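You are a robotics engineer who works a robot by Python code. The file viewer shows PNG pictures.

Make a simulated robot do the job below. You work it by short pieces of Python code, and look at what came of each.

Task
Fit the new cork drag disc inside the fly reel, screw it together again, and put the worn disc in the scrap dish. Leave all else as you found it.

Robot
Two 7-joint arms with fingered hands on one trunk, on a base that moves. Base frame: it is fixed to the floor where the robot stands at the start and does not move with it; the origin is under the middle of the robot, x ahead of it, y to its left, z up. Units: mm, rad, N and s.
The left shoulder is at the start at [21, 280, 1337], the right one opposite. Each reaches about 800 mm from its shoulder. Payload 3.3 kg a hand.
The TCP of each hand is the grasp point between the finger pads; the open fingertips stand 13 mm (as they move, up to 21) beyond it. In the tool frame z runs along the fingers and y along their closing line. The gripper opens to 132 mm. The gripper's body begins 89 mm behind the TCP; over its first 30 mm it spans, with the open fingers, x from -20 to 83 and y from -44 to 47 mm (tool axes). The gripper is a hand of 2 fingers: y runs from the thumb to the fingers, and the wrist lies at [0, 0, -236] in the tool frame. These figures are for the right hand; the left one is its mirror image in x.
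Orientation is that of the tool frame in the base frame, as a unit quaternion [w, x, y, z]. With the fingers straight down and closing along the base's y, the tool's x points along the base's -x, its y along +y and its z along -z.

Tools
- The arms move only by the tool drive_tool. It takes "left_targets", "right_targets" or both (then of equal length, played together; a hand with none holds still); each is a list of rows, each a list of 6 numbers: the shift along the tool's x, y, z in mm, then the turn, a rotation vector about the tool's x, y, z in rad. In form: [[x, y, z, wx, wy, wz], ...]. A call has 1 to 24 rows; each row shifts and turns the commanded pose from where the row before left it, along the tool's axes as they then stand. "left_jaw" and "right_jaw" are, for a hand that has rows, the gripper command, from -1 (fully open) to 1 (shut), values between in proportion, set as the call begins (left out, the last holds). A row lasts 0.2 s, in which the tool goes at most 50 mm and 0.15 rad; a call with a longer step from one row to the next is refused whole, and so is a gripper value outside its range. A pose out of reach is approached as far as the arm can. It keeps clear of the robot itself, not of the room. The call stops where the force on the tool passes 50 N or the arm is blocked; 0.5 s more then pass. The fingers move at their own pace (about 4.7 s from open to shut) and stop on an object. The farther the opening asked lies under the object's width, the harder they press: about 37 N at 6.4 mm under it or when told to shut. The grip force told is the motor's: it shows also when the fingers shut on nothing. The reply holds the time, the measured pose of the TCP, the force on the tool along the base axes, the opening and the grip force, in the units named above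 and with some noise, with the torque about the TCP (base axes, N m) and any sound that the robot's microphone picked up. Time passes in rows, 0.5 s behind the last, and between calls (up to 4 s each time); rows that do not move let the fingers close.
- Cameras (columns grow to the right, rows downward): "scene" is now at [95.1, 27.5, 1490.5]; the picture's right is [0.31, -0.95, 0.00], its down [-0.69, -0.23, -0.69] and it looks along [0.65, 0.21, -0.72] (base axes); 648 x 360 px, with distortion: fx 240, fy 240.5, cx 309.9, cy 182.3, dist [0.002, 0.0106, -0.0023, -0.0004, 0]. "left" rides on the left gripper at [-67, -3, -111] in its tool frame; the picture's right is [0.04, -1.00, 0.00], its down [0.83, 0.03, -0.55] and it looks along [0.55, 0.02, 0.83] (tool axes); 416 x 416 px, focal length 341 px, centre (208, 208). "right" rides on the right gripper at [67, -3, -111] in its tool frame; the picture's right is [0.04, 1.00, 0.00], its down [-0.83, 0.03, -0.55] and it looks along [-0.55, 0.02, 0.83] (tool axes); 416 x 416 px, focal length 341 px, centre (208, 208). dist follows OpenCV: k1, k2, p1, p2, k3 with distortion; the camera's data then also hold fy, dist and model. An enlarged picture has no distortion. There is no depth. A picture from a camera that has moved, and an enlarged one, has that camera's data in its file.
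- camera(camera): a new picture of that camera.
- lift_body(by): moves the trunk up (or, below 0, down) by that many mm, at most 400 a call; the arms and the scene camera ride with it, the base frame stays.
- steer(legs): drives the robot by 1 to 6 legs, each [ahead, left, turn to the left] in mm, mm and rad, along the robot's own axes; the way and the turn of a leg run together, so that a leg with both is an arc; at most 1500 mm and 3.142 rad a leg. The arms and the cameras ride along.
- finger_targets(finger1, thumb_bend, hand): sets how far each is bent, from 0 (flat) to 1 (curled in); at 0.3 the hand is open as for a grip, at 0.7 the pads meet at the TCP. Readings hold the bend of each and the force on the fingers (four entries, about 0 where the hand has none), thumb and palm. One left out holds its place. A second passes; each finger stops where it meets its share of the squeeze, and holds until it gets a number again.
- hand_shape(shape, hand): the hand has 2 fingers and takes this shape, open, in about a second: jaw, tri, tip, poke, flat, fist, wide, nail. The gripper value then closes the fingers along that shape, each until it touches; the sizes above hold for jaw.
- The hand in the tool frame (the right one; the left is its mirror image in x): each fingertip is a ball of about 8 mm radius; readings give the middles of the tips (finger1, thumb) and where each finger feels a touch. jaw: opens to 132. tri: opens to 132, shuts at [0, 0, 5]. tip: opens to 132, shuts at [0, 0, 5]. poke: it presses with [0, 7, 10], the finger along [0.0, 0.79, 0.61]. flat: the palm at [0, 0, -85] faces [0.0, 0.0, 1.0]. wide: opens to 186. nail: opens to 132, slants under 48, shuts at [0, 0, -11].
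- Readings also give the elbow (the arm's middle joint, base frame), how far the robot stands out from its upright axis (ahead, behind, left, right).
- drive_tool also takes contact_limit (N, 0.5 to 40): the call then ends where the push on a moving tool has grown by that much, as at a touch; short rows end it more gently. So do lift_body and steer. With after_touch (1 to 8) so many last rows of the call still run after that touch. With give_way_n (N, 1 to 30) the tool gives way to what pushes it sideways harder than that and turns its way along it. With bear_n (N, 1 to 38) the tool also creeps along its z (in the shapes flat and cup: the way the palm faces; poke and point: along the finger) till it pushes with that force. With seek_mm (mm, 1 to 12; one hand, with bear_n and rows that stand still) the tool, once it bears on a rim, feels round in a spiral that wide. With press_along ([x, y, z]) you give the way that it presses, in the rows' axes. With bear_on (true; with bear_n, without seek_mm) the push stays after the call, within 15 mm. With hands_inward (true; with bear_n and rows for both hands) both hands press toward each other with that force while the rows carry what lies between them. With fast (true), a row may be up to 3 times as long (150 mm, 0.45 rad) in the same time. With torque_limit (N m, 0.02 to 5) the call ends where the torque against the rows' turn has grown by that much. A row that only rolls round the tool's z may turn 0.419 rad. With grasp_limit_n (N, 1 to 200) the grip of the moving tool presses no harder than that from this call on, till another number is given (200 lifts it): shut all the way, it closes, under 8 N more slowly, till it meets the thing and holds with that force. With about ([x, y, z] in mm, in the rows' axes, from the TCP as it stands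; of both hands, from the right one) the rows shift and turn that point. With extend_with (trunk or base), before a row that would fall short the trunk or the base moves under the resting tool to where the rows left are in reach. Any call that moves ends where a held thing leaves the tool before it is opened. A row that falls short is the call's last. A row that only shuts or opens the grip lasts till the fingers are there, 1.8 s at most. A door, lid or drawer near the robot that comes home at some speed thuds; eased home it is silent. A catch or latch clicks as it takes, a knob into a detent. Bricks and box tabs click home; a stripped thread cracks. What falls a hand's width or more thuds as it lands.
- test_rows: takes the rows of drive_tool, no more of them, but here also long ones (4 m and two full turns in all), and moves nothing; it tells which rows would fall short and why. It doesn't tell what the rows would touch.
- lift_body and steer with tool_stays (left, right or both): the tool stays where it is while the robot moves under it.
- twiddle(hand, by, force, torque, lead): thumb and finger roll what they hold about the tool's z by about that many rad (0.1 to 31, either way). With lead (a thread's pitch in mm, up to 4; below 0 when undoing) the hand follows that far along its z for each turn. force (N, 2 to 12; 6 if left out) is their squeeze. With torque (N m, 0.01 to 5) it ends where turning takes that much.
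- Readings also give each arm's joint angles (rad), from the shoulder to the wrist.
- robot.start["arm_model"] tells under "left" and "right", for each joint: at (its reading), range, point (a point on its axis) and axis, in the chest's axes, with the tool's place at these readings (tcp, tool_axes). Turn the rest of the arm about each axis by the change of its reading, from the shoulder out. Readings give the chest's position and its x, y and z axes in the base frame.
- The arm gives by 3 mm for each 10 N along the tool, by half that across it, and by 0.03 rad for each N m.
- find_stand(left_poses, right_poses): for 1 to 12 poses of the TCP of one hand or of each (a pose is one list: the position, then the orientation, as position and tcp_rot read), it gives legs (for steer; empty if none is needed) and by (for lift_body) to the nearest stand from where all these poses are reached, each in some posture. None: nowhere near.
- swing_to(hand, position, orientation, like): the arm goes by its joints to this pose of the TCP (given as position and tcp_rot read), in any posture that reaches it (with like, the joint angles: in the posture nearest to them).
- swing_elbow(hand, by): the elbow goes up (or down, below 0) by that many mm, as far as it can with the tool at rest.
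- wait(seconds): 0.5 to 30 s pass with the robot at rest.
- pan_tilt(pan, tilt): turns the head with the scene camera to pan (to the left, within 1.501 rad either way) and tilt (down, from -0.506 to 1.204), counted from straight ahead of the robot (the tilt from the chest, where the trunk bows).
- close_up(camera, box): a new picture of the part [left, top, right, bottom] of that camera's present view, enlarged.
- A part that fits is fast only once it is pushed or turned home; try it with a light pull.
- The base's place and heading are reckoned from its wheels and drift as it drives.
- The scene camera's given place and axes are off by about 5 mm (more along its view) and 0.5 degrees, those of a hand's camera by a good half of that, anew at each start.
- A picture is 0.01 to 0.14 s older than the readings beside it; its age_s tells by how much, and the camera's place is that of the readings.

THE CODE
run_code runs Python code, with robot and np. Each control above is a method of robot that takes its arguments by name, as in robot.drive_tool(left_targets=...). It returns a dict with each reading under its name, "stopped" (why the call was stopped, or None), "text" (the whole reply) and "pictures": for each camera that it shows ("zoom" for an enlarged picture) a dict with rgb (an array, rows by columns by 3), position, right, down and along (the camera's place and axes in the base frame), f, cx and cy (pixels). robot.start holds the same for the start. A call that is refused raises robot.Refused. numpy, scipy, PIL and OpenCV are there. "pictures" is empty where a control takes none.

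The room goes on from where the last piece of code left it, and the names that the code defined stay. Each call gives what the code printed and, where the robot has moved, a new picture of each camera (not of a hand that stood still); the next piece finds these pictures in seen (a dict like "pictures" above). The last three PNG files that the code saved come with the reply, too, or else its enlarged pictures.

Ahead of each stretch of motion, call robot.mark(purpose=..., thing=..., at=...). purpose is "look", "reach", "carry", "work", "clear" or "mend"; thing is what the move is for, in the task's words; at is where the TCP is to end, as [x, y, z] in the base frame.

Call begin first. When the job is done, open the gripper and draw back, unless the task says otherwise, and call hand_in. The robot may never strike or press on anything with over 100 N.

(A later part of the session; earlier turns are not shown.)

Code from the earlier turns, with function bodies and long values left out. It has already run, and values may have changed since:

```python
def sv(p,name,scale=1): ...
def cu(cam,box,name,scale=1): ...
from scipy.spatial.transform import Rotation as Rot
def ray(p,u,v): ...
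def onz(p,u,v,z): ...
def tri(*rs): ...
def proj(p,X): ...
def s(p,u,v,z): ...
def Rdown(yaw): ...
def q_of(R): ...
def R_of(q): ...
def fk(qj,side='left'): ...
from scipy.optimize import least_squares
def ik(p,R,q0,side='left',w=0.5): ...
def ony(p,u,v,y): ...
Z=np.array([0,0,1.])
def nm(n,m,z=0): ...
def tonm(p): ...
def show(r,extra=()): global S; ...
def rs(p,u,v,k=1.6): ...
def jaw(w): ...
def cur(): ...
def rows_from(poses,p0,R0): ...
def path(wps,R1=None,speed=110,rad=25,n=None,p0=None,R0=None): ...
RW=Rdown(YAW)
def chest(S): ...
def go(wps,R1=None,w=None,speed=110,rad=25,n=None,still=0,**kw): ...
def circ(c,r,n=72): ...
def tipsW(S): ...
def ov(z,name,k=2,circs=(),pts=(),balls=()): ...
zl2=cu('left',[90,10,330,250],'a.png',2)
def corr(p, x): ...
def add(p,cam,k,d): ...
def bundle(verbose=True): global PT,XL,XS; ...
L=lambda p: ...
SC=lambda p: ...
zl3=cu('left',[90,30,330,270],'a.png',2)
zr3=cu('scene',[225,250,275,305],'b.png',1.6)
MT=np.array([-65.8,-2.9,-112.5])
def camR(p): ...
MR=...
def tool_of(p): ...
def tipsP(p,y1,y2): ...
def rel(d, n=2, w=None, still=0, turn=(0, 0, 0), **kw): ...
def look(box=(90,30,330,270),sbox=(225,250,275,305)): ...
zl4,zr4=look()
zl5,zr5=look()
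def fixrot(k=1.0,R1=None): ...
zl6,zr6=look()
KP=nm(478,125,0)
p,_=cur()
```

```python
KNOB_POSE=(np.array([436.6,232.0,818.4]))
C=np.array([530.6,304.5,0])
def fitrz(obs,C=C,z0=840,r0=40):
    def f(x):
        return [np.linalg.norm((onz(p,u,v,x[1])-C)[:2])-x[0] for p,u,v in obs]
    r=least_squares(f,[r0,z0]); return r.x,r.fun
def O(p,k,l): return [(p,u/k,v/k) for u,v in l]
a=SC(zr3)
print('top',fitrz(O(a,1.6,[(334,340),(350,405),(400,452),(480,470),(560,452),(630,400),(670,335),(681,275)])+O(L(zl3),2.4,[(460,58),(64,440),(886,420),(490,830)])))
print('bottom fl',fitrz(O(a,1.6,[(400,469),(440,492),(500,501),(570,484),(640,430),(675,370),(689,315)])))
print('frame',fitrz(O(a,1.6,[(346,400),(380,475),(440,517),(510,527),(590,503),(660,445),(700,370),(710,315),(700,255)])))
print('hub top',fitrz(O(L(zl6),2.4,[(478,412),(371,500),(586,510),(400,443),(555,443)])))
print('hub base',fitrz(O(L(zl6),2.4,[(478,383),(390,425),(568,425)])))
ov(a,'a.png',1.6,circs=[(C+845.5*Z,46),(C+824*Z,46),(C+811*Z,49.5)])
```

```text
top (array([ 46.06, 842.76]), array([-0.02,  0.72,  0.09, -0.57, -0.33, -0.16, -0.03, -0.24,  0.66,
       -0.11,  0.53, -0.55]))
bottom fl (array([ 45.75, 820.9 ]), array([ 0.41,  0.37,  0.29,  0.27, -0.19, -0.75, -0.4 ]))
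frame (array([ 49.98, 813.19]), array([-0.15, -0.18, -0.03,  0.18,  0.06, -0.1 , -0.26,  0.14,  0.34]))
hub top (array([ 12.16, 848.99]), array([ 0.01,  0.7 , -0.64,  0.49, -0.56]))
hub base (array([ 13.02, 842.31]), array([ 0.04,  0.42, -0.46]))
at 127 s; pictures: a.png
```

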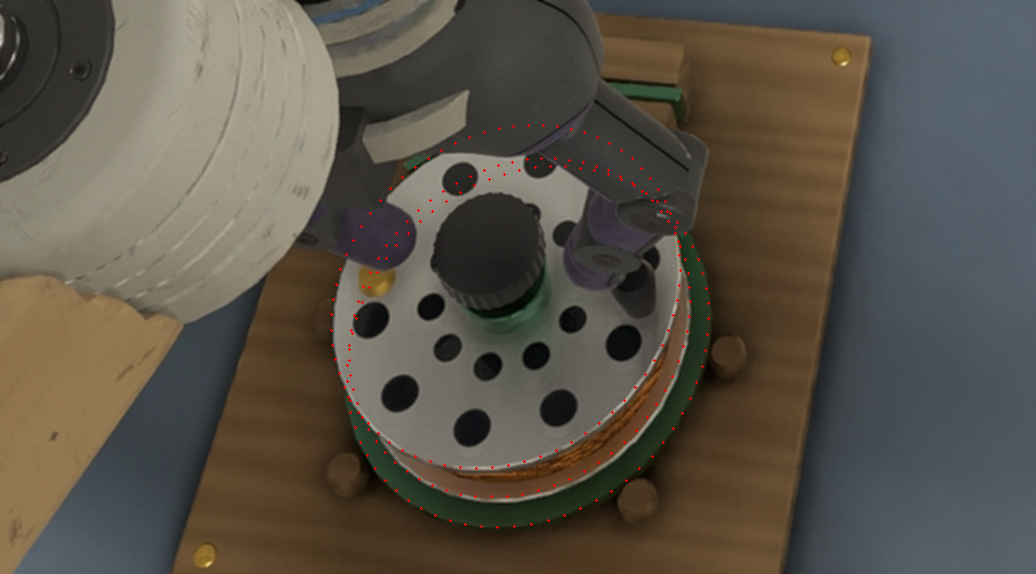

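```python
def release_go(wps,R1=None,w=60,pre=2,speed=110,rad=25,n=None,**kw):
    rows=[[0.]*6]*pre+path(wps,R1,speed,rad,n)
    t=robot.test_rows(left_targets=rows)['text']
    if 'fall short' in t: raise Exception(t)
    return show(robot.drive_tool(left_targets=rows,left_jaw=jaw(w),**kw),extra=('left_joint angles',))
robot.mark(purpose='clear',thing='knob',at=list(KNOB_POSE))
show(robot.drive_tool(left_targets=[[0.]*6],left_jaw=jaw(38)))
zl9=cu('left',[90,30,330,270],'c.png',2.4)
robot.mark(purpose='reach',thing='spool',at=list(C+866*Z))
p,_=cur()
r=go([np.r_[p[:2],890],C+890*Z,C+866*Z],RW,w=108,rad=[35,20],n=14)
zl10,zr10=look(box=(50,10,366,326),sbox=(215,245,285,315))
```

```text
t 127.7 stop None | pos [436.2, 232.8, 818.7] rot [0.002, -0.004, 0.233] F [-1.2, -0.6, -0.6] M [-0.01, -0.01, 0.01] w 39.6 g 0.2 ff [0.0, 0.1, 0.0, 0.1, 0.1, 0.0] tips [[0.2, 27.5, 4.0], [-0.1, -28.1, 4.0]]
    left_mean force : [-0.09, -0.26, 0.25]
    right_mean force : [-0.26, -0.04, -0.15]
    left joints allow a turn about the tool's z of : [6.283, -1.745]
t 130.7 stop None | pos [530.7, 303.1, 865.1] rot [0.0, 0.0, 0.235] F [0.2, -0.1, 0.0] M [0.0, -0.02, -0.01] w 105.9 g 0.1 ff [0.1, 0.0, 0.1, 0.0, 0.1, 0.0] tips [[0.1, 61.9, 5.3], [-0.1, -62.1, 4.9]]
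    left_joint angles : [-0.019, 0.152, -0.347, 1.817, 0.679, -1.789, 1.489]
    left joints allow a turn about the tool's z of : [4.538, -1.92]
tool by camera [531.52 303.69 864.02] [587.13 173.27 864.02] [ -2.79   0.1  231.91]
at 131 s; pictures: scene, left, c.png, a.png, b.png
```

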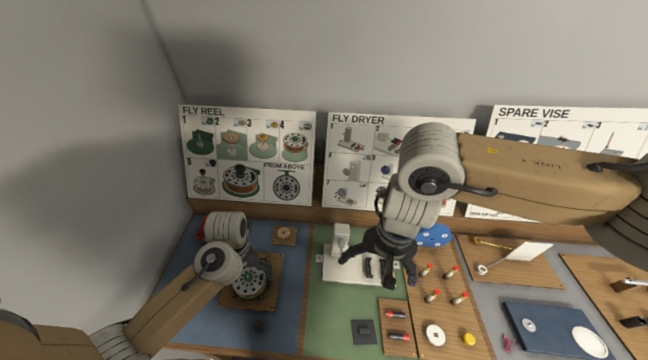

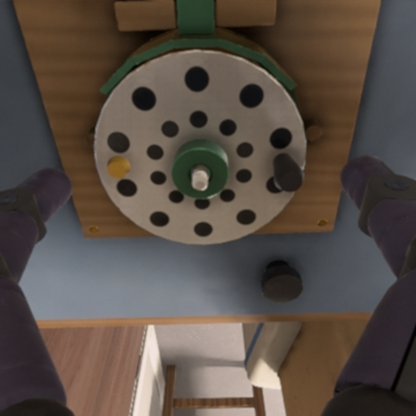

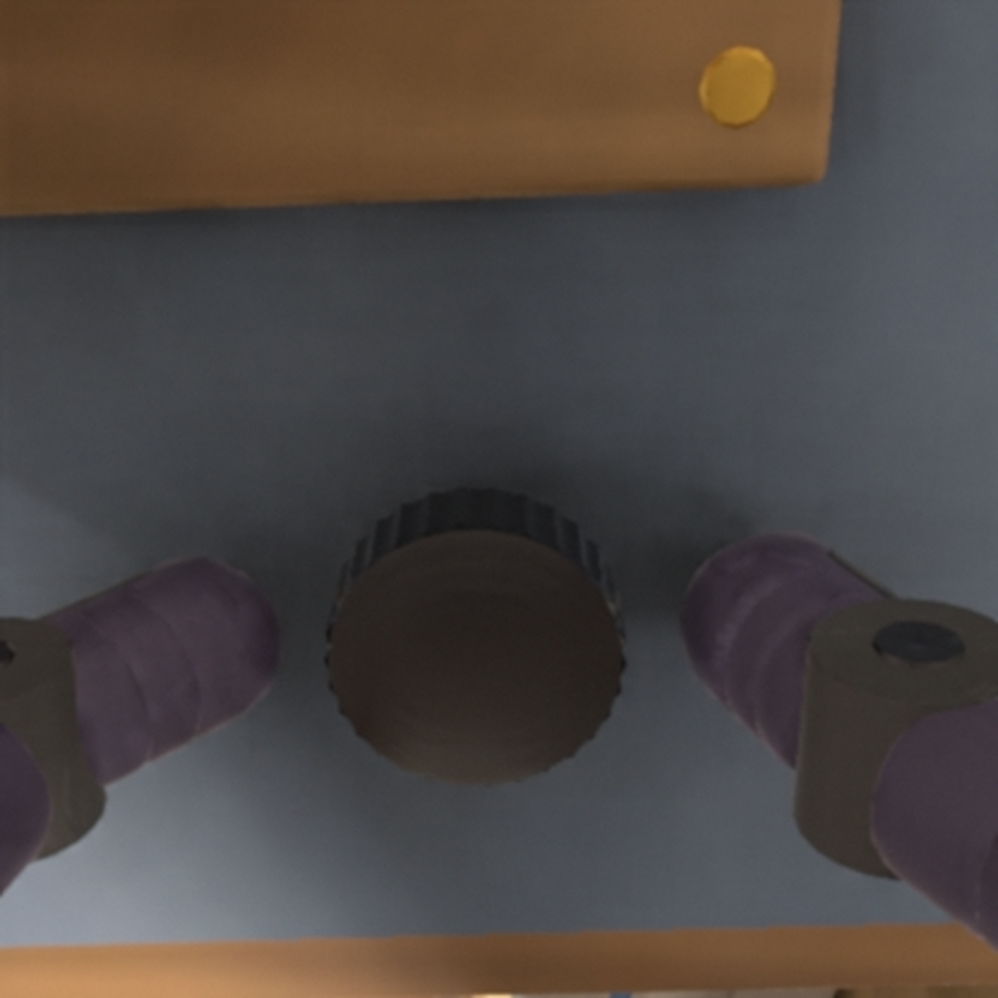

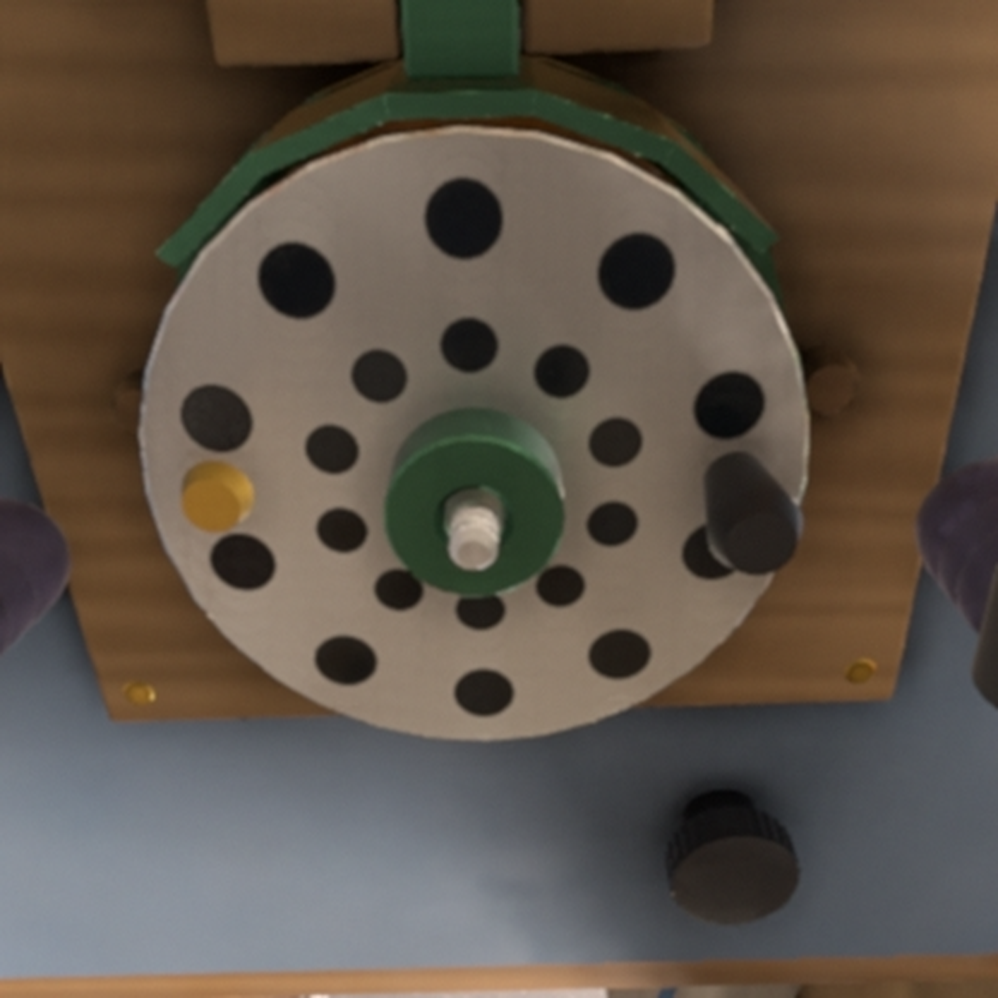

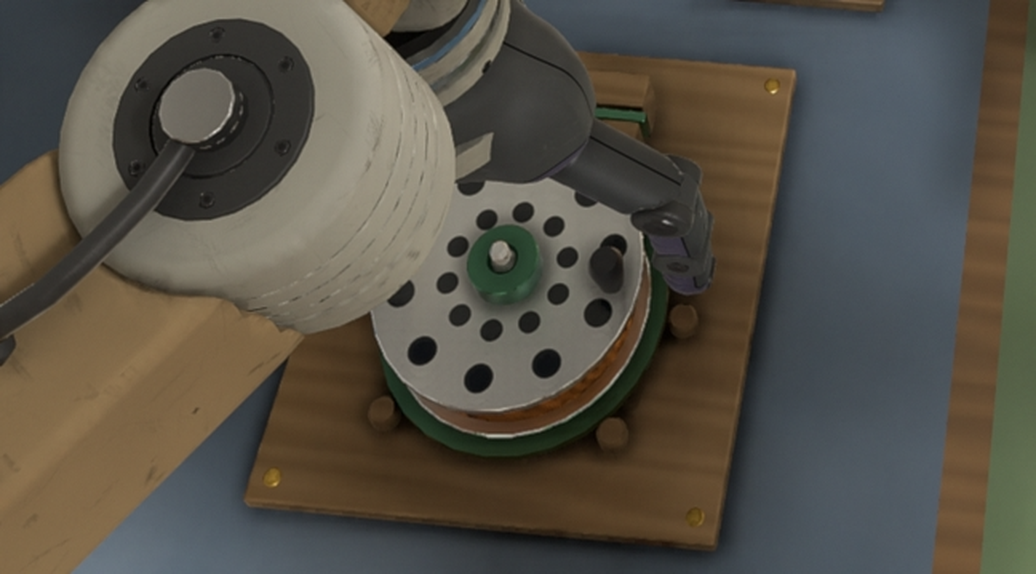

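```python
def toolcam(p):
    # the picture's camera in the tool frame (calibrated)
    q=dict(p); q['position']=MT.copy(); q['right'],q['down'],q['along']=MR.as_matrix().T; return corr(q,XL)
def pnp(p,k,X,uv,Rprior=None,t0=None):
    q=toolcam(p); X=np.array(X,float); uv=np.array(uv,float)/k
    R0=(Rprior or tool_of(p)[1])
    def f(x):
        R=Rot.from_rotvec(x[3:]/1000)*R0
        return np.r_[((proj(q,R.inv().apply(X-x[:3]))-uv)*k).ravel(),x[3:5]/4,x[5]/200]
    r=least_squares(f,np.r_[t0 if t0 is not None else [0,0,30],0,0,0]); return r.x[:3],r.x[3:],np.sqrt(np.mean(r.fun**2))
def holes(idx,R=35.7): return [nm(R*np.cos(np.radians(36*i)),R*np.sin(np.radians(36*i)),0) for i in idx]
V=[(zl2,range(10),[(512,213),(337,282),(248,434),(270,597),(378,711),(528,748),(677,701),(779,580),(793,413),(693,267)]),
(zl3,[0,1,2,4,6,8,9],[(460,172),(256,252),(159,425),(317,728),(657,717),(787,400),(671,235)]),
(zl4,[0,1,2,4,6,8,9],[(456,170),(251,255),(156,431),(324,734),(666,719),(795,397),(673,230)]),
(zl5,[0,1,2,4,8,9],[(466,168),(267,249),(173,419),(334,716),(794,388),(676,226)]),
(zl6,[0,1,2,3,4,5],[(790,423),(709,247),(519,153),(306,197),(179,354),(179,537)]),
(zl10,[0,1,2,3,4,5,6,8,9],[(464,218),(296,280),(216,417),(242,561),(345,660),(484,692),(619,654),(729,404),(636,271)])]
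for p,i,uv in V:
    t,rv,e=pnp(p,2.4,holes(i),uv); print('tcp rel spool top (n,m,z)',tonm(t),rv,round(e,2),'=> spool',tool_of(p)[0]-t)
print('spindle top',tri(rs(L(zl10),473,551,2.4),rs(SC(zr10),499,249)),'hub top',tri(rs(L(zl10),475,516,2.4),rs(SC(zr10),502,259)))
```

```text
tcp rel spool top (n,m,z) [ 0.94  5.18 61.38] [ 0.63  1.3  13.03] 0.42 => spool [530.1  304.71 846.48]
tcp rel spool top (n,m,z) [-0.06  0.13 33.74] [ 1.07  3.77 13.45] 0.48 => spool [531.58 304.46 844.46]
tcp rel spool top (n,m,z) [-0.46  0.13 31.23] [0.26 1.9  9.46] 0.37 => spool [531.25 304.55 845.28]
tcp rel spool top (n,m,z) [ 0.5   0.75 36.24] [0.19 2.67 7.35] 0.53 => spool [530.55 304.93 846.76]
tcp rel spool top (n,m,z) [-0.66 -1.04 38.23] [-0.98  0.25 25.23] 0.34 => spool [529.82 306.82 844.94]
tcp rel spool top (n,m,z) [ 0.04 -1.69 21.19] [-0.09  3.21 23.49] 0.51 => spool [531.09 305.32 842.83]
spindle top (array([530.74, 305.45, 860.36]), [0.22103973051756787, 0.2210397305175453]) hub top (array([530.88, 305.71, 851.6 ]), [0.6082403116530789, 0.608240311653206])
at 131 s; pictures: none, as the robot has not moved
```

```python
C=np.array([530.8,305.3,0])
robot.mark(purpose='reach',thing='spool',at=list(C+843*Z))
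rel((0,1.8,-22.5),n=4,w=102)
r=show(robot.drive_tool(left_targets=[[0.]*6]*2,left_jaw=1.0,grasp_limit_n=14))
zl11,zr11=look(box=(50,10,366,326),sbox=(215,245,285,315))
```

```text
t 131.9 stop None | pos [529.2, 305.7, 843.8] rot [0.0, 0.0, 0.233] F [-0.3, -0.2, -0.3] M [0.01, 0.02, -0.02] w 100.4 g 0.0 ff [0.1, 0.0, 0.0, 0.1, 0.0, 0.0] tips [[0.7, 59.0, 5.2], [0.0, -59.7, 4.6]]
    left joints allow a turn about the tool's z of : [5.76, -2.094]
t 134.1 stop None | pos [529.6, 305.5, 843.9] rot [-0.002, -0.002, 0.233] F [0.1, -0.4, -1.6] M [-0.08, 0.01, 0.01] w 78.3 g 13.7 ff [13.8, 0.1, 0.0, 0.1, 14.9, 0.0] tips [[0.4, 45.4, 4.7], [0.2, -50.3, 4.7]]
    left_mean force : [0.04, -0.37, -0.05]
    left_touch : [[-1.1, 44.1, -1.7], [0.9, -46.1, 0.6]]
    right_mean force : [-0.02, -0.33, -0.03]
    left joints allow a turn about the tool's z of : [5.76, -2.094]
tool by camera [529.5  305.82 842.63] [585.65 175.81 842.63] [ -3.01  -1.37 232.87]
at 134 s; pictures: scene, left, a.png, b.png
```

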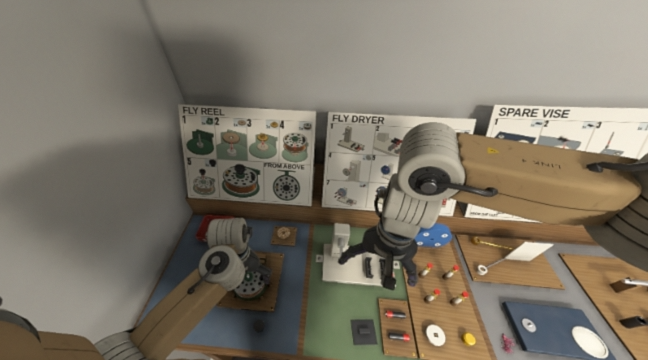

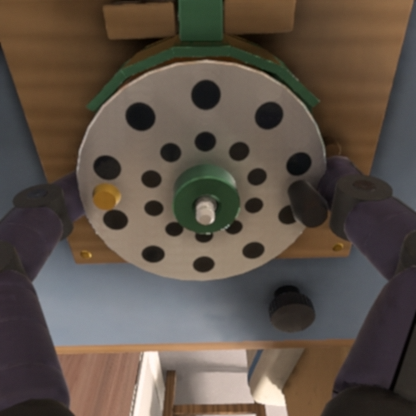

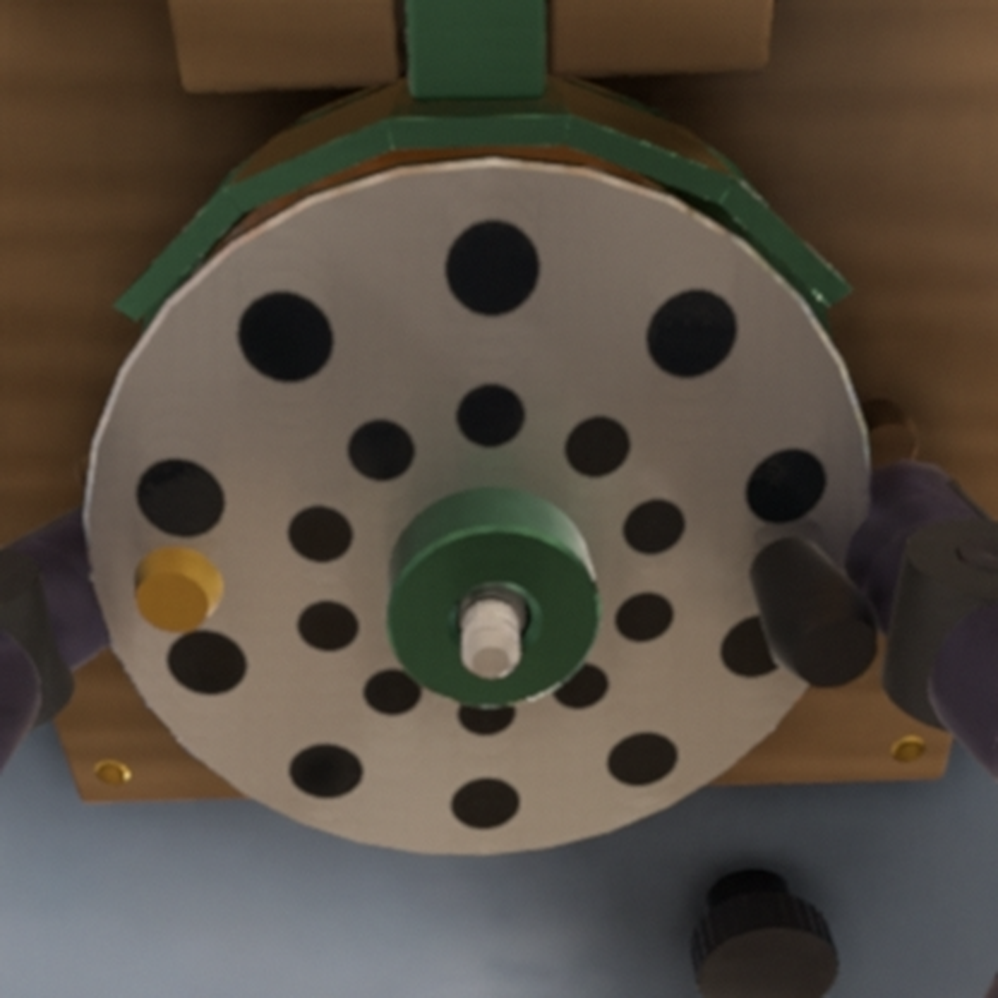

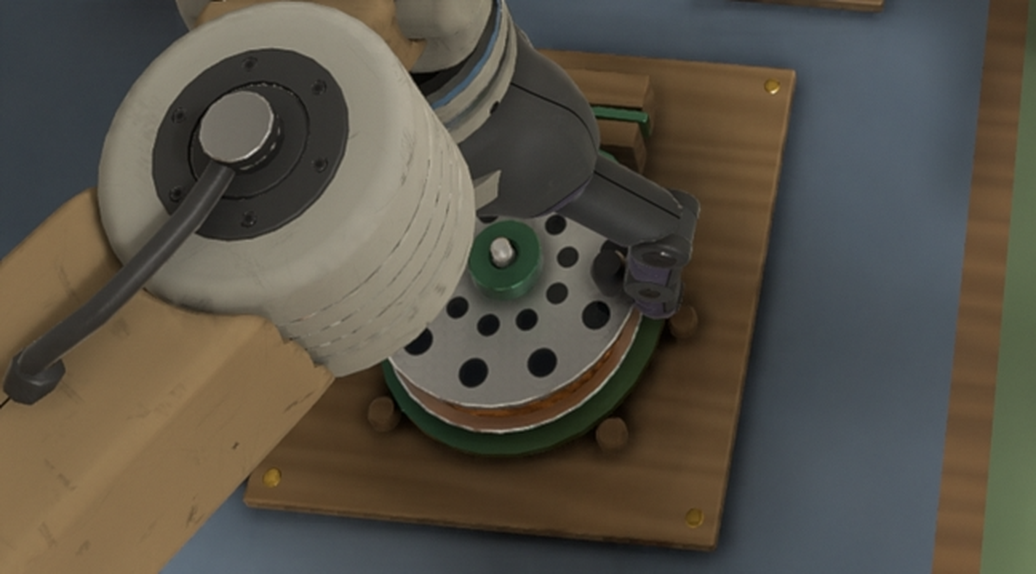

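```python
def objpose(p,k,X,uv,t0=(0,0,0)):
    # object (n,m,z axes) pose in an upright hand frame (n,m,z), origin TCP
    q=toolcam(p); X=np.array(X,float); uv=np.array(uv,float)/k; Fl=np.array([-1,1,-1.])
    def f(x): return ((proj(q,(Rot.from_rotvec(x[3:]/1000).apply(X)+x[:3])*Fl)-uv)*k).ravel()
    r=least_squares(f,np.r_[t0,0,0,0.]); return r.x[:3],r.x[3:],np.sqrt(np.mean(r.fun**2))
def H(idx,R=35.7): return [[R*np.cos(np.radians(36*i)),R*np.sin(np.radians(36*i)),0] for i in idx]
print(objpose(zl10,2.4,H(V[-1][1]),V[-1][2]))
print(objpose(zl11,2.4,H([0,1,2,3,4,5,6,8,9]),[(492,268),(285,337),(181,497),(206,662),(326,771),(485,803),(642,759),(786,485),(692,333)]))
```

```text
(array([  0.13,   1.73, -21.04]), array([  0.79,  -8.3 , -23.08]), np.float64(0.457291918151007))
(array([ 0.97, -0.32,  4.83]), array([ 75.39,   0.6 , -65.2 ]), np.float64(0.48240819368984716))
at 134 s; pictures: none, as the robot has not moved
```

```python
robot.mark(purpose='mend',thing='spool (seat both fingertips under the rim)',at=list(C+837.5*Z))
r=show(robot.drive_tool(left_targets=[[0.]*6],left_jaw=jaw(92)))
rel((0.7,0,-5.7),n=2)
r=show(robot.drive_tool(left_targets=[[0.]*6]*2,left_jaw=1.0,grasp_limit_n=12))
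zl12,zr12=look(box=(50,10,366,326),sbox=(215,245,285,315))
```

```text
t 135.9 stop None | pos [528.7, 304.0, 843.8] rot [0.0, -0.002, 0.233] F [0.8, -0.5, -0.2] M [0.01, 0.01, 0.03] w 93.7 g 0.0 ff [0.1, 0.1, 0.1, 0.2, 0.0, 0.0] tips [[0.0, 53.6, 4.4], [-0.2, -54.9, 5.0]]
    left_mean force : [0.0, -0.18, -0.87]
    right_mean force : [0.12, 0.18, 0.33]
    left joints allow a turn about the tool's z of : [5.76, -2.094]
t 136.6 stop None | pos [529.9, 304.7, 837.4] rot [0.0, -0.002, 0.233] F [0.1, 0.2, -0.1] M [0.01, 0.0, -0.03] w 93.7 g 0.2 ff [0.0, 0.0, 0.1, 0.1, 0.1, 0.0] tips [[0.0, 53.6, 4.4], [-0.2, -54.9, 5.0]]
    left joints allow a turn about the tool's z of : [5.76, -2.094]
t 138.2 stop None | pos [529.9, 304.8, 837.2] rot [0.0, -0.002, 0.233] F [0.1, 0.3, -0.7] M [-0.02, -0.02, 0.03] w 78.0 g 11.6 ff [13.2, 0.0, 0.1, 0.0, 13.5, 0.0] tips [[-0.4, 46.4, 5.1], [0.2, -49.2, 3.6]]
    left_mean force : [-0.17, 0.08, 0.03]
    left_touch : [[-0.5, 44.0, -2.5], [1.8, -43.9, -4.2]]
    right_mean force : [-0.12, -0.03, -0.04]
    left joints allow a turn about the tool's z of : [5.76, -2.094]
tool by camera [529.29 305.2  836.94] [585.3  175.25 836.94] [ -2.94   0.33 231.48]
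at 138 s; pictures: scene, left, a.png, b.png
```

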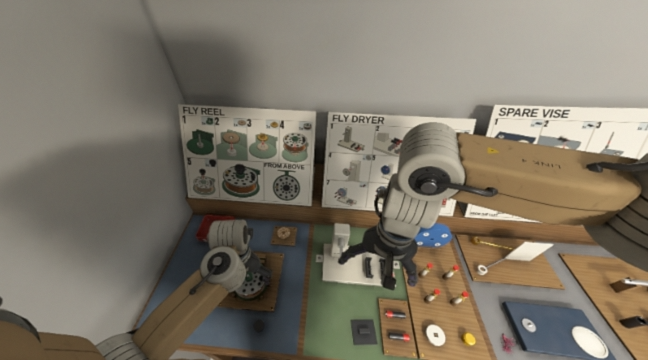

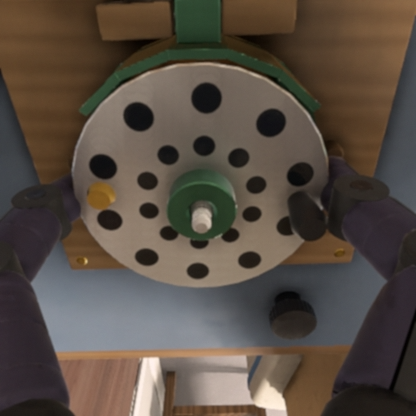

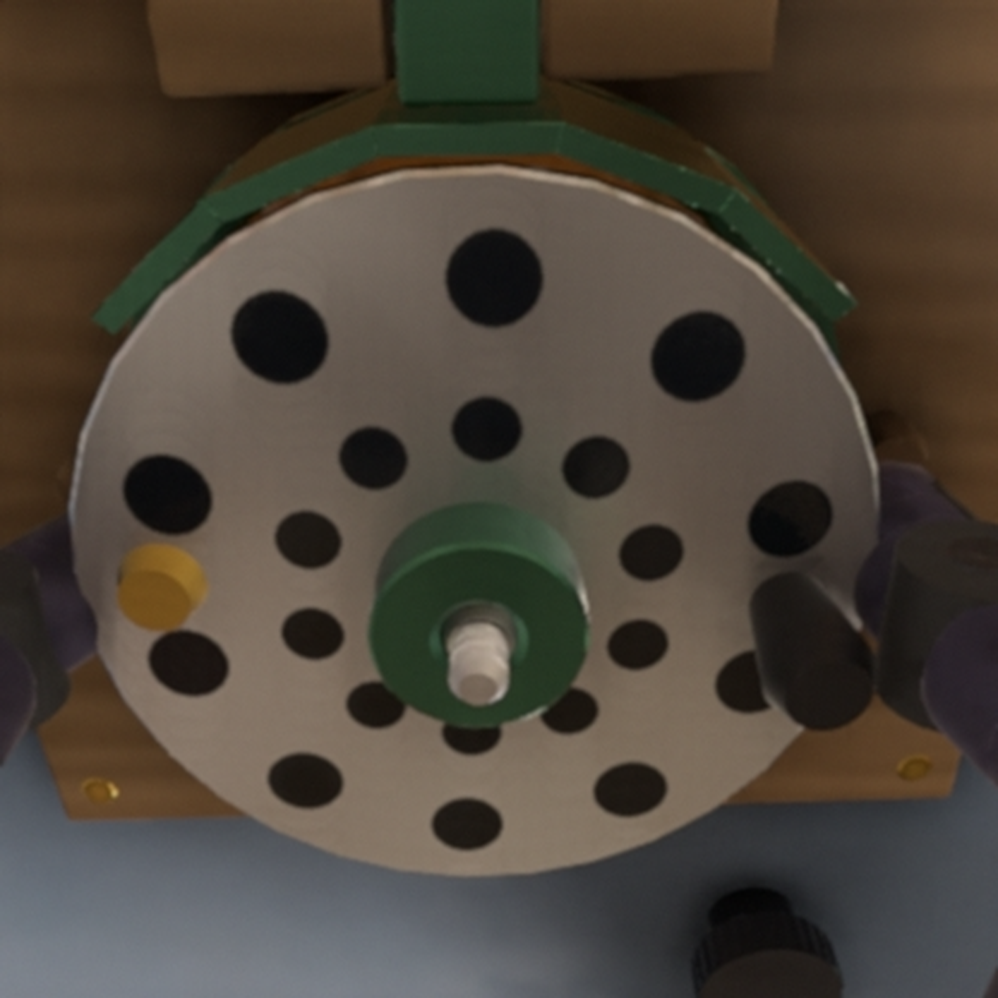

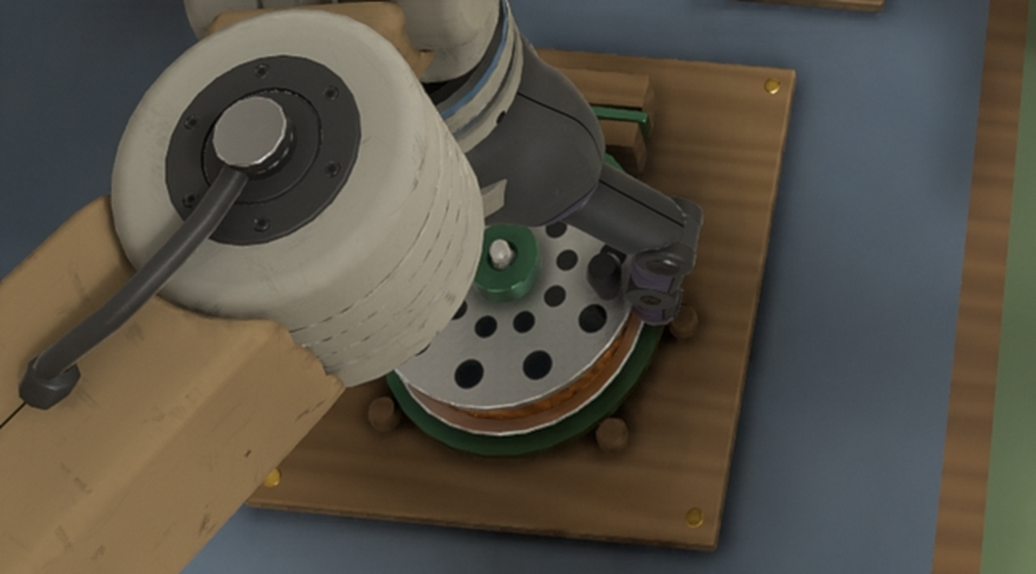

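```python
op=objpose(zl12,2.4,H([0,1,2,3,4,5,6,8,9]),[(494,277),(280,337),(168,494),(189,663),(305,780),(467,823),(630,789),(790,518),(698,356)]); print(op)
assert np.linalg.norm(op[1][:2])<35
SPOOL_ON=np.array([529.7,304.9,837.2])
robot.mark(purpose='carry',thing='spool (off the spindle)',at=list(SPOOL_ON+60*Z))
r=rel((0,0,60),n=10)
zl13,zr13=look(box=(50,10,366,326),sbox=(215,245,285,315))
```

```text
(array([1.05, 0.76, 8.57]), array([  18.24,    9.49, -101.52]), np.float64(0.30580466397017836))
t 140.5 stop None | pos [530.3, 306.1, 896.0] rot [-0.002, -0.002, 0.231] F [0.0, 0.3, -0.3] M [0.01, -0.03, 0.03] w 77.8 g 12.1 ff [13.1, 0.1, 0.0, 0.0, 13.3, 0.0] tips [[-0.4, 46.4, 5.1], [0.2, -49.2, 3.6]]
    left_touch : [[-1.0, 43.2, -1.6], [1.0, -44.7, -4.3]]
    left joints allow a turn about the tool's z of : [4.712, -1.571]
tool by camera [529.95 305.94 896.64] [586.12 175.82 896.64] [ -2.63  -1.12 231.56]
at 141 s; pictures: scene, left, a.png, b.png
```

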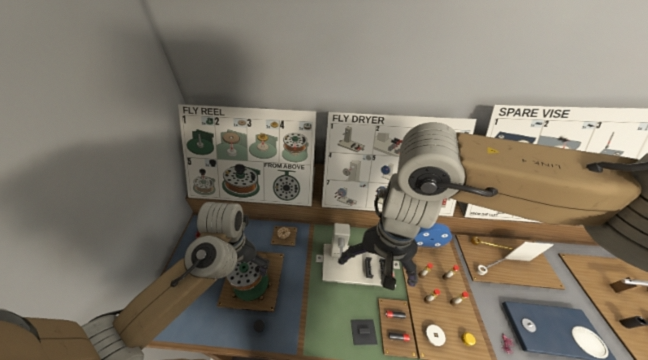

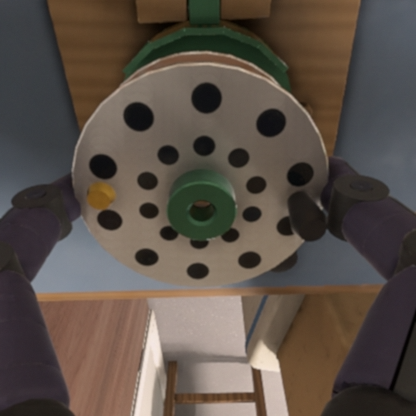

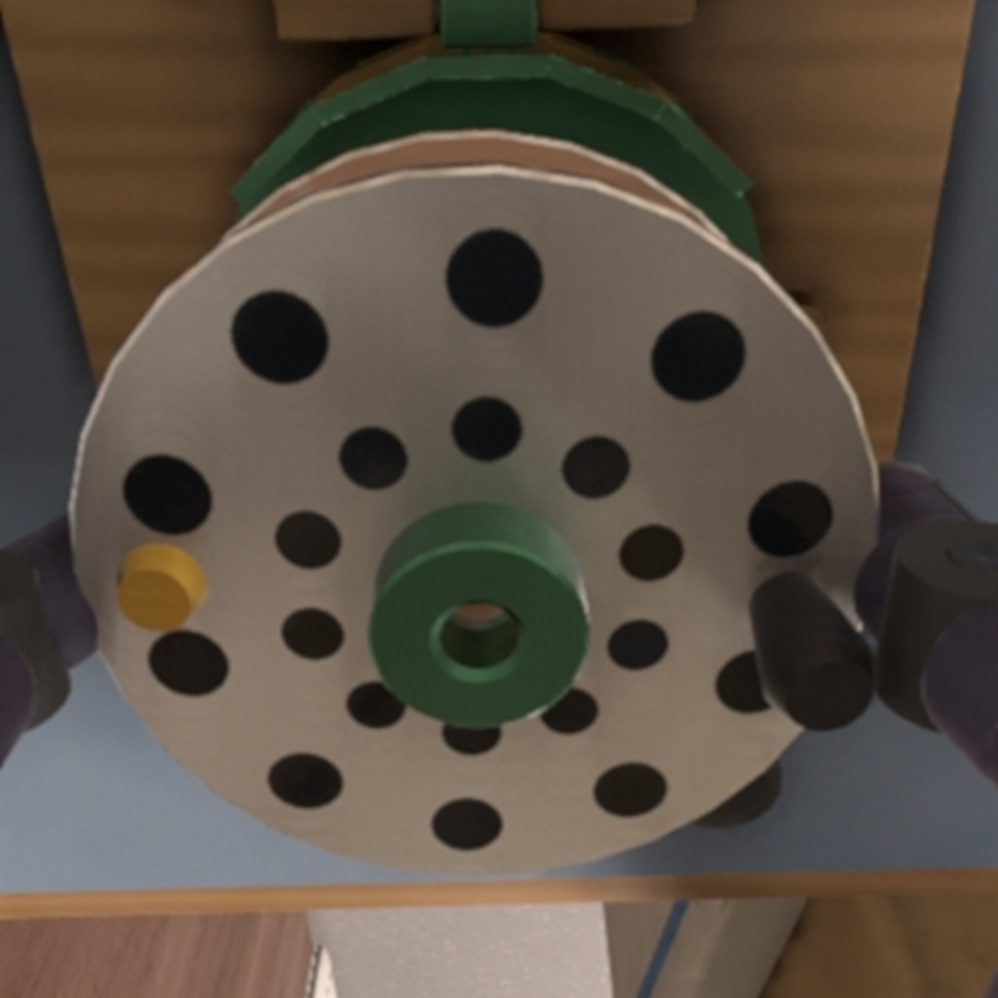

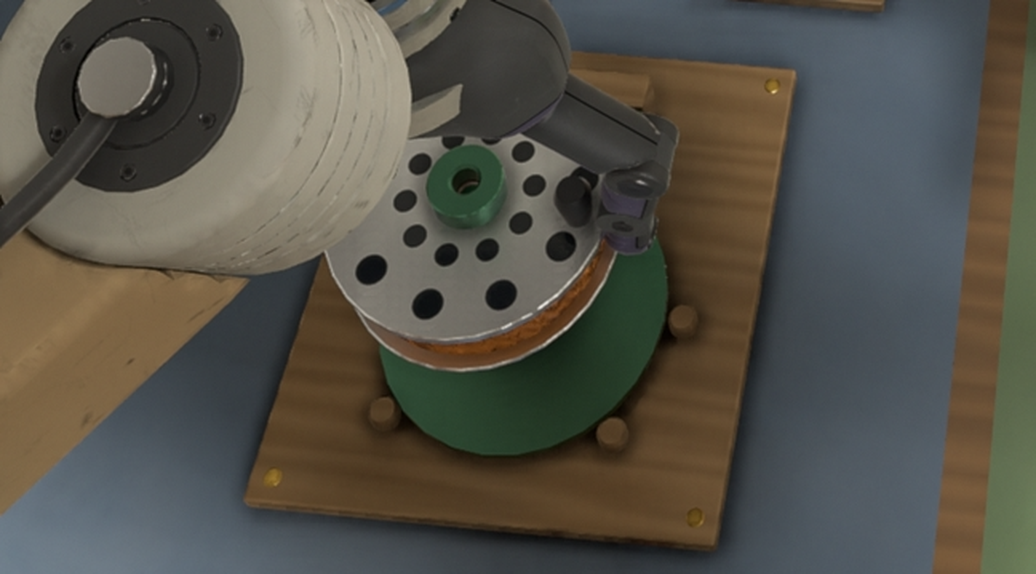

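```python
SP=nm(586,335,0)
robot.mark(purpose='carry',thing='spool (set aside on the mat)',at=list(SP+815*Z))
r=go([SP+896*Z,SP+830*Z],RW,rad=35,n=11)
zl14,zr14=look(box=(50,10,366,326),sbox=(215,245,285,315))
zr14b=cu('scene',[232,262,268,298],'c.png',1.6)
```

```text
t 143.1 stop None | pos [491.8, 459.7, 830.2] rot [0.002, 0.002, 0.233] F [0.1, 0.5, -1.5] M [-0.01, 0.01, -0.01] w 77.8 g 12.3 ff [13.2, 0.1, 0.1, 0.1, 13.3, 0.0] tips [[-0.4, 46.4, 5.1], [0.2, -49.2, 3.6]]
    left_touch : [[-0.2, 44.3, -1.8], [0.6, -44.1, -4.1]]
    left_joint angles : [-0.054, 0.037, 0.314, 1.672, 0.726, -1.648, 0.766]
    left joints allow a turn about the tool's z of : [5.236, -2.793]
tool by camera [493.16 461.33 829.53] [586.06 335.51 829.53] [  0.77   2.08 232.35]
at 143 s; pictures: scene, left, a.png, b.png, c.png
```

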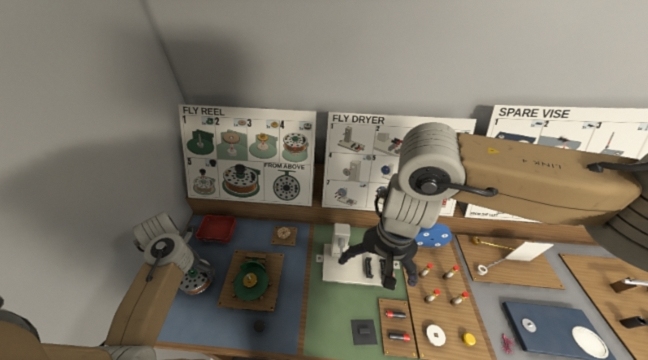

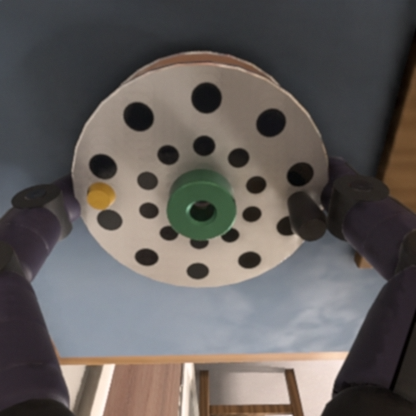

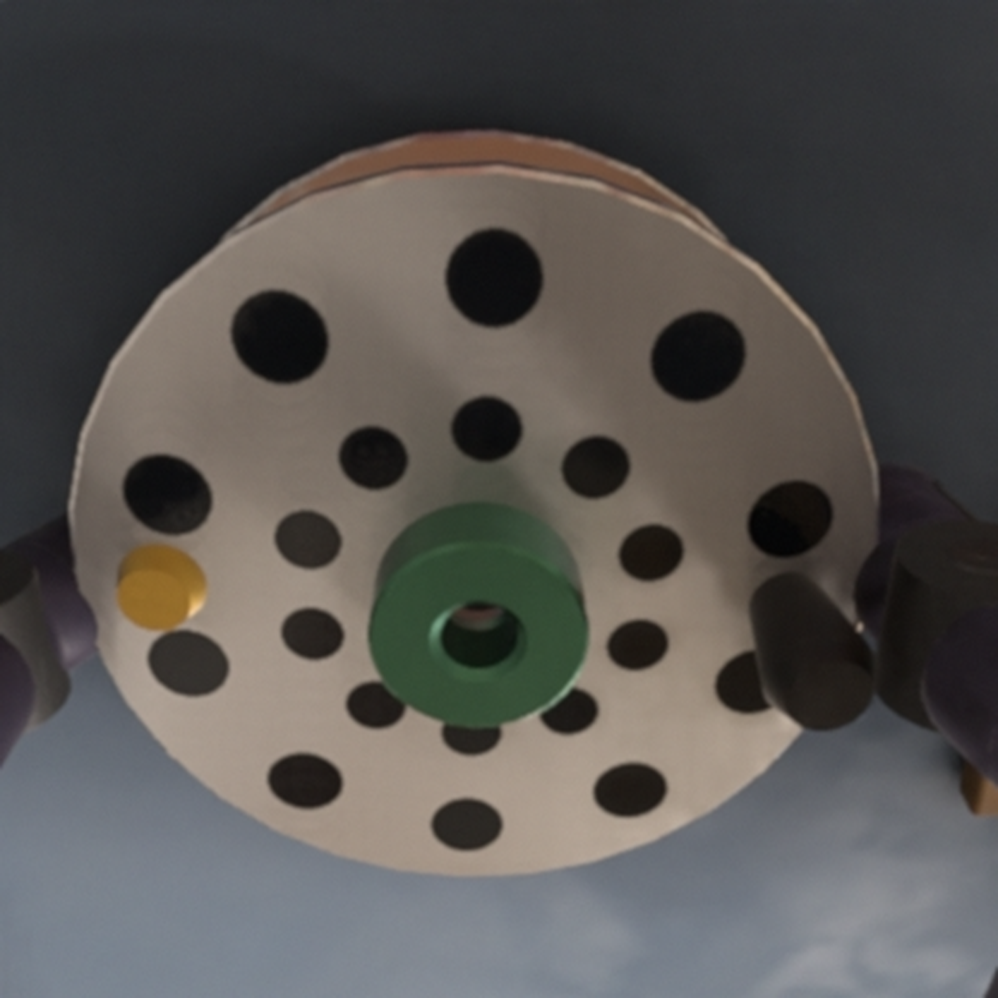

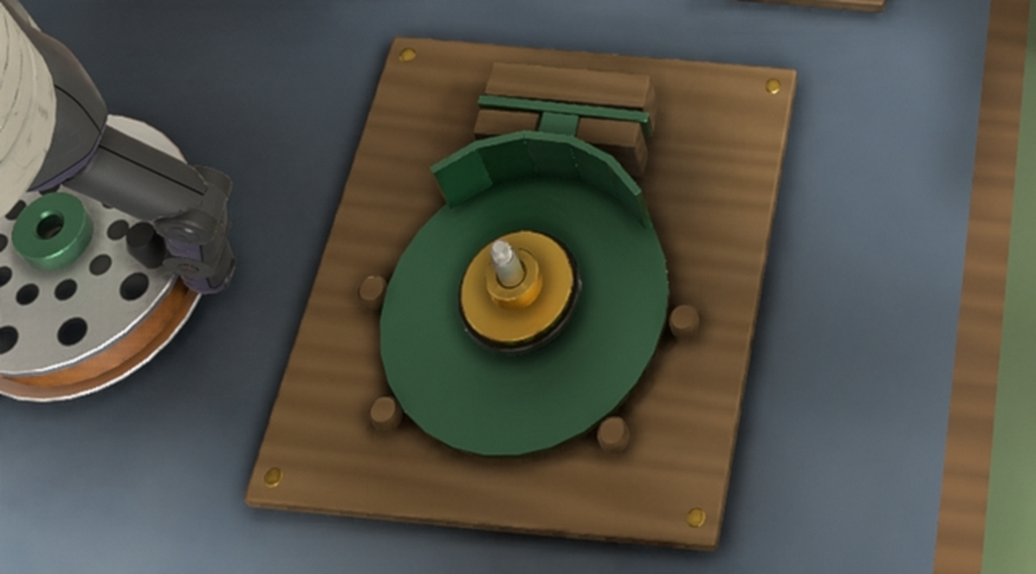

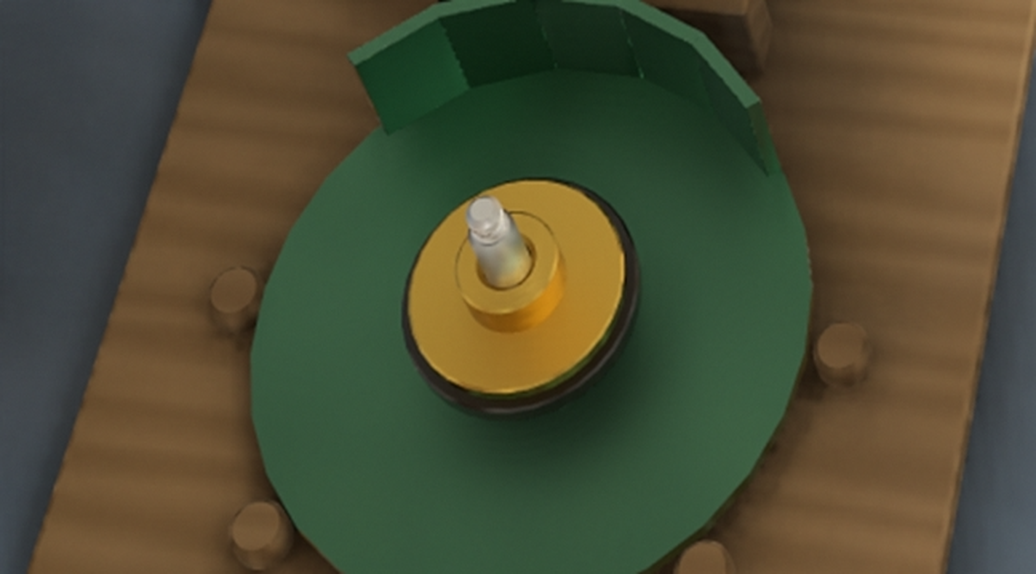

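```python
r=rel((0,0,-24),n=14,contact_limit=3)
zl15=cu('left',[50,10,366,326],'a.png',2.4); print(tool_of(zl15)[0])
a=SC(zr14b)
print('spindle top on z 860.4',onz(a,484/1.6,211/1.6,860.4))
print('brass hub top',fitrz(O(a,1.6,[(455,272),(470,232),(515,212),(548,226),(560,255),(545,295),(500,314),(467,300)]),C))
print('brass plate top',fitrz(O(a,1.6,[(409,305),(440,225),(540,180),(600,207),(625,270),(590,350),(497,394),(435,368)]),C))
print('worn top',fitrz(O(a,1.6,[(402,312),(638,275),(600,360),(503,410),(435,383),(560,180),(615,212)]),C))
print('frame top',fitrz(O(a,1.6,[(251,380),(290,245),(385,135),(560,70),(812,275),(780,450),(700,545),(290,520)]),C))
```

```text
t 145.4 stop stopped in row 9 (left hand): the force on the tool changed by as much as was asked; the commanded pose now lies on the row's line, as far along as the tool got | pos [492.7, 459.8, 819.9] rot [0.004, 0.002, 0.233] F [-0.2, 0.6, -1.1] M [0.03, 0.02, 0.03] w 77.5 g 11.9 ff [13.5, 0.0, 0.0, 0.0, 13.2, 0.0] tips [[-0.4, 46.4, 5.1], [-0.6, -47.6, 3.8]]
    left_touch : [[-0.3, 44.2, -1.7], [1.5, -43.8, -6.8]]
    left joints allow a turn about the tool's z of : [5.411, -2.793]
    stopped in row 9 (left hand) : the force on the tool changed by as much as was asked; the commanded pose now lies on the row's line, as far along as the tool got
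[493.   460.94 818.54]
spindle top on z 860.4 [531.01 305.66 860.4 ]
brass hub top (array([  9.12, 838.63]), array([ 0.  ,  0.24, -0.05, -0.17,  0.05,  0.33, -0.15, -0.26]))
brass plate top (array([ 18.96, 828.89]), array([-0.01,  0.04,  0.01, -0.09,  0.12, -0.17,  0.17, -0.05]))
worn top (array([ 20.61, 826.06]), array([ 0.11,  0.35, -0.27,  0.24, -0.33, -0.09, -0.  ]))
frame top (array([ 50.72, 806.6 ]), array([ 0.61,  0.54,  0.22, -0.87, -0.76,  0.46, -0.03, -0.17]))
at 145 s; pictures: scene, left, a.png
```

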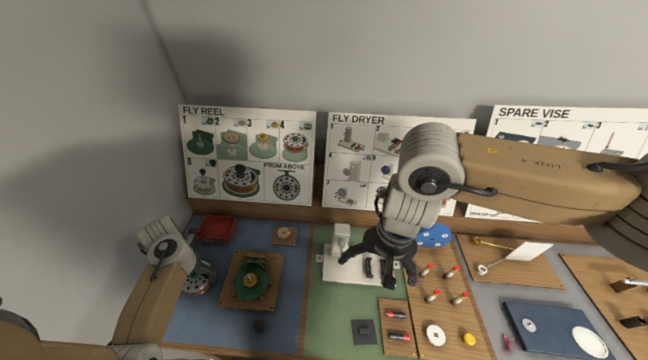

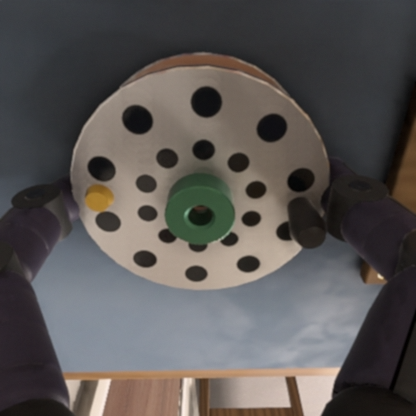

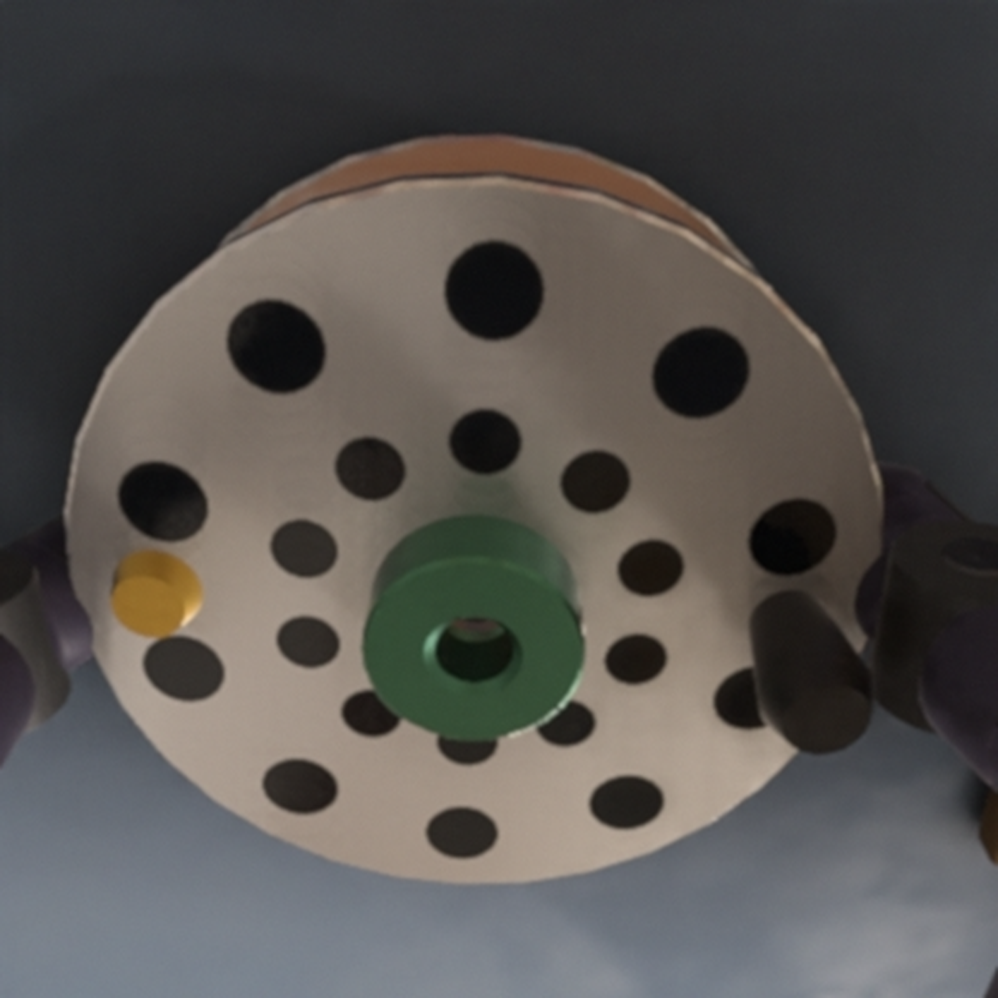

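```python
SPOOL_POSE=np.array([492.8,460.3,819.2])
robot.mark(purpose='clear',thing='spool',at=list(SPOOL_POSE+45*Z))
p,_=cur()
r=release_go([p+45*Z],w=106,pre=3,n=3)
zl16=cu('left',[50,10,366,326],'c.png',2.4)
robot.mark(purpose='reach',thing='brass pressure plate',at=list(C+856*Z))
p,_=cur()
r=go([np.r_[p[:2],888],C+888*Z,C+856*Z],RW,w=34,rad=[20,16],n=12)
zl17,zr17=look(sbox=(232,262,268,298))
```

```text
t 148.1 stop None | pos [491.9, 459.3, 866.3] rot [0.004, 0.0, 0.233] F [-0.4, 0.0, 0.4] M [-0.01, 0.0, -0.03] w 106.7 g 0.0 ff [0.0, 0.1, 0.0, 0.0, 0.0, 0.1] tips [[0.1, 62.1, 4.5], [-0.2, -62.1, 3.7]]
    left_joint angles : [-0.099, 0.138, 0.213, 1.808, 0.75, -1.794, 0.866]
    left joints allow a turn about the tool's z of : [4.887, -2.443]
t 150.9 stop None | pos [530.1, 306.1, 855.1] rot [-0.002, 0.0, 0.231] F [-0.5, -0.5, -0.6] M [-0.01, -0.02, 0.04] w 35.5 g 0.1 ff [0.0, 0.1, 0.1, 0.0, 0.0, 0.1] tips [[0.3, 23.3, 4.6], [0.8, -25.8, 4.2]]
    left_joint angles : [-0.023, 0.129, -0.326, 1.773, 0.702, -1.749, 1.442]
    left joints allow a turn about the tool's z of : [5.061, -1.92]
tool by camera [531.28 305.74 854.81] [587.37 175.32 854.81] [ -2.73   1.54 233.95]
at 151 s; pictures: scene, left, c.png, a.png, b.png
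```

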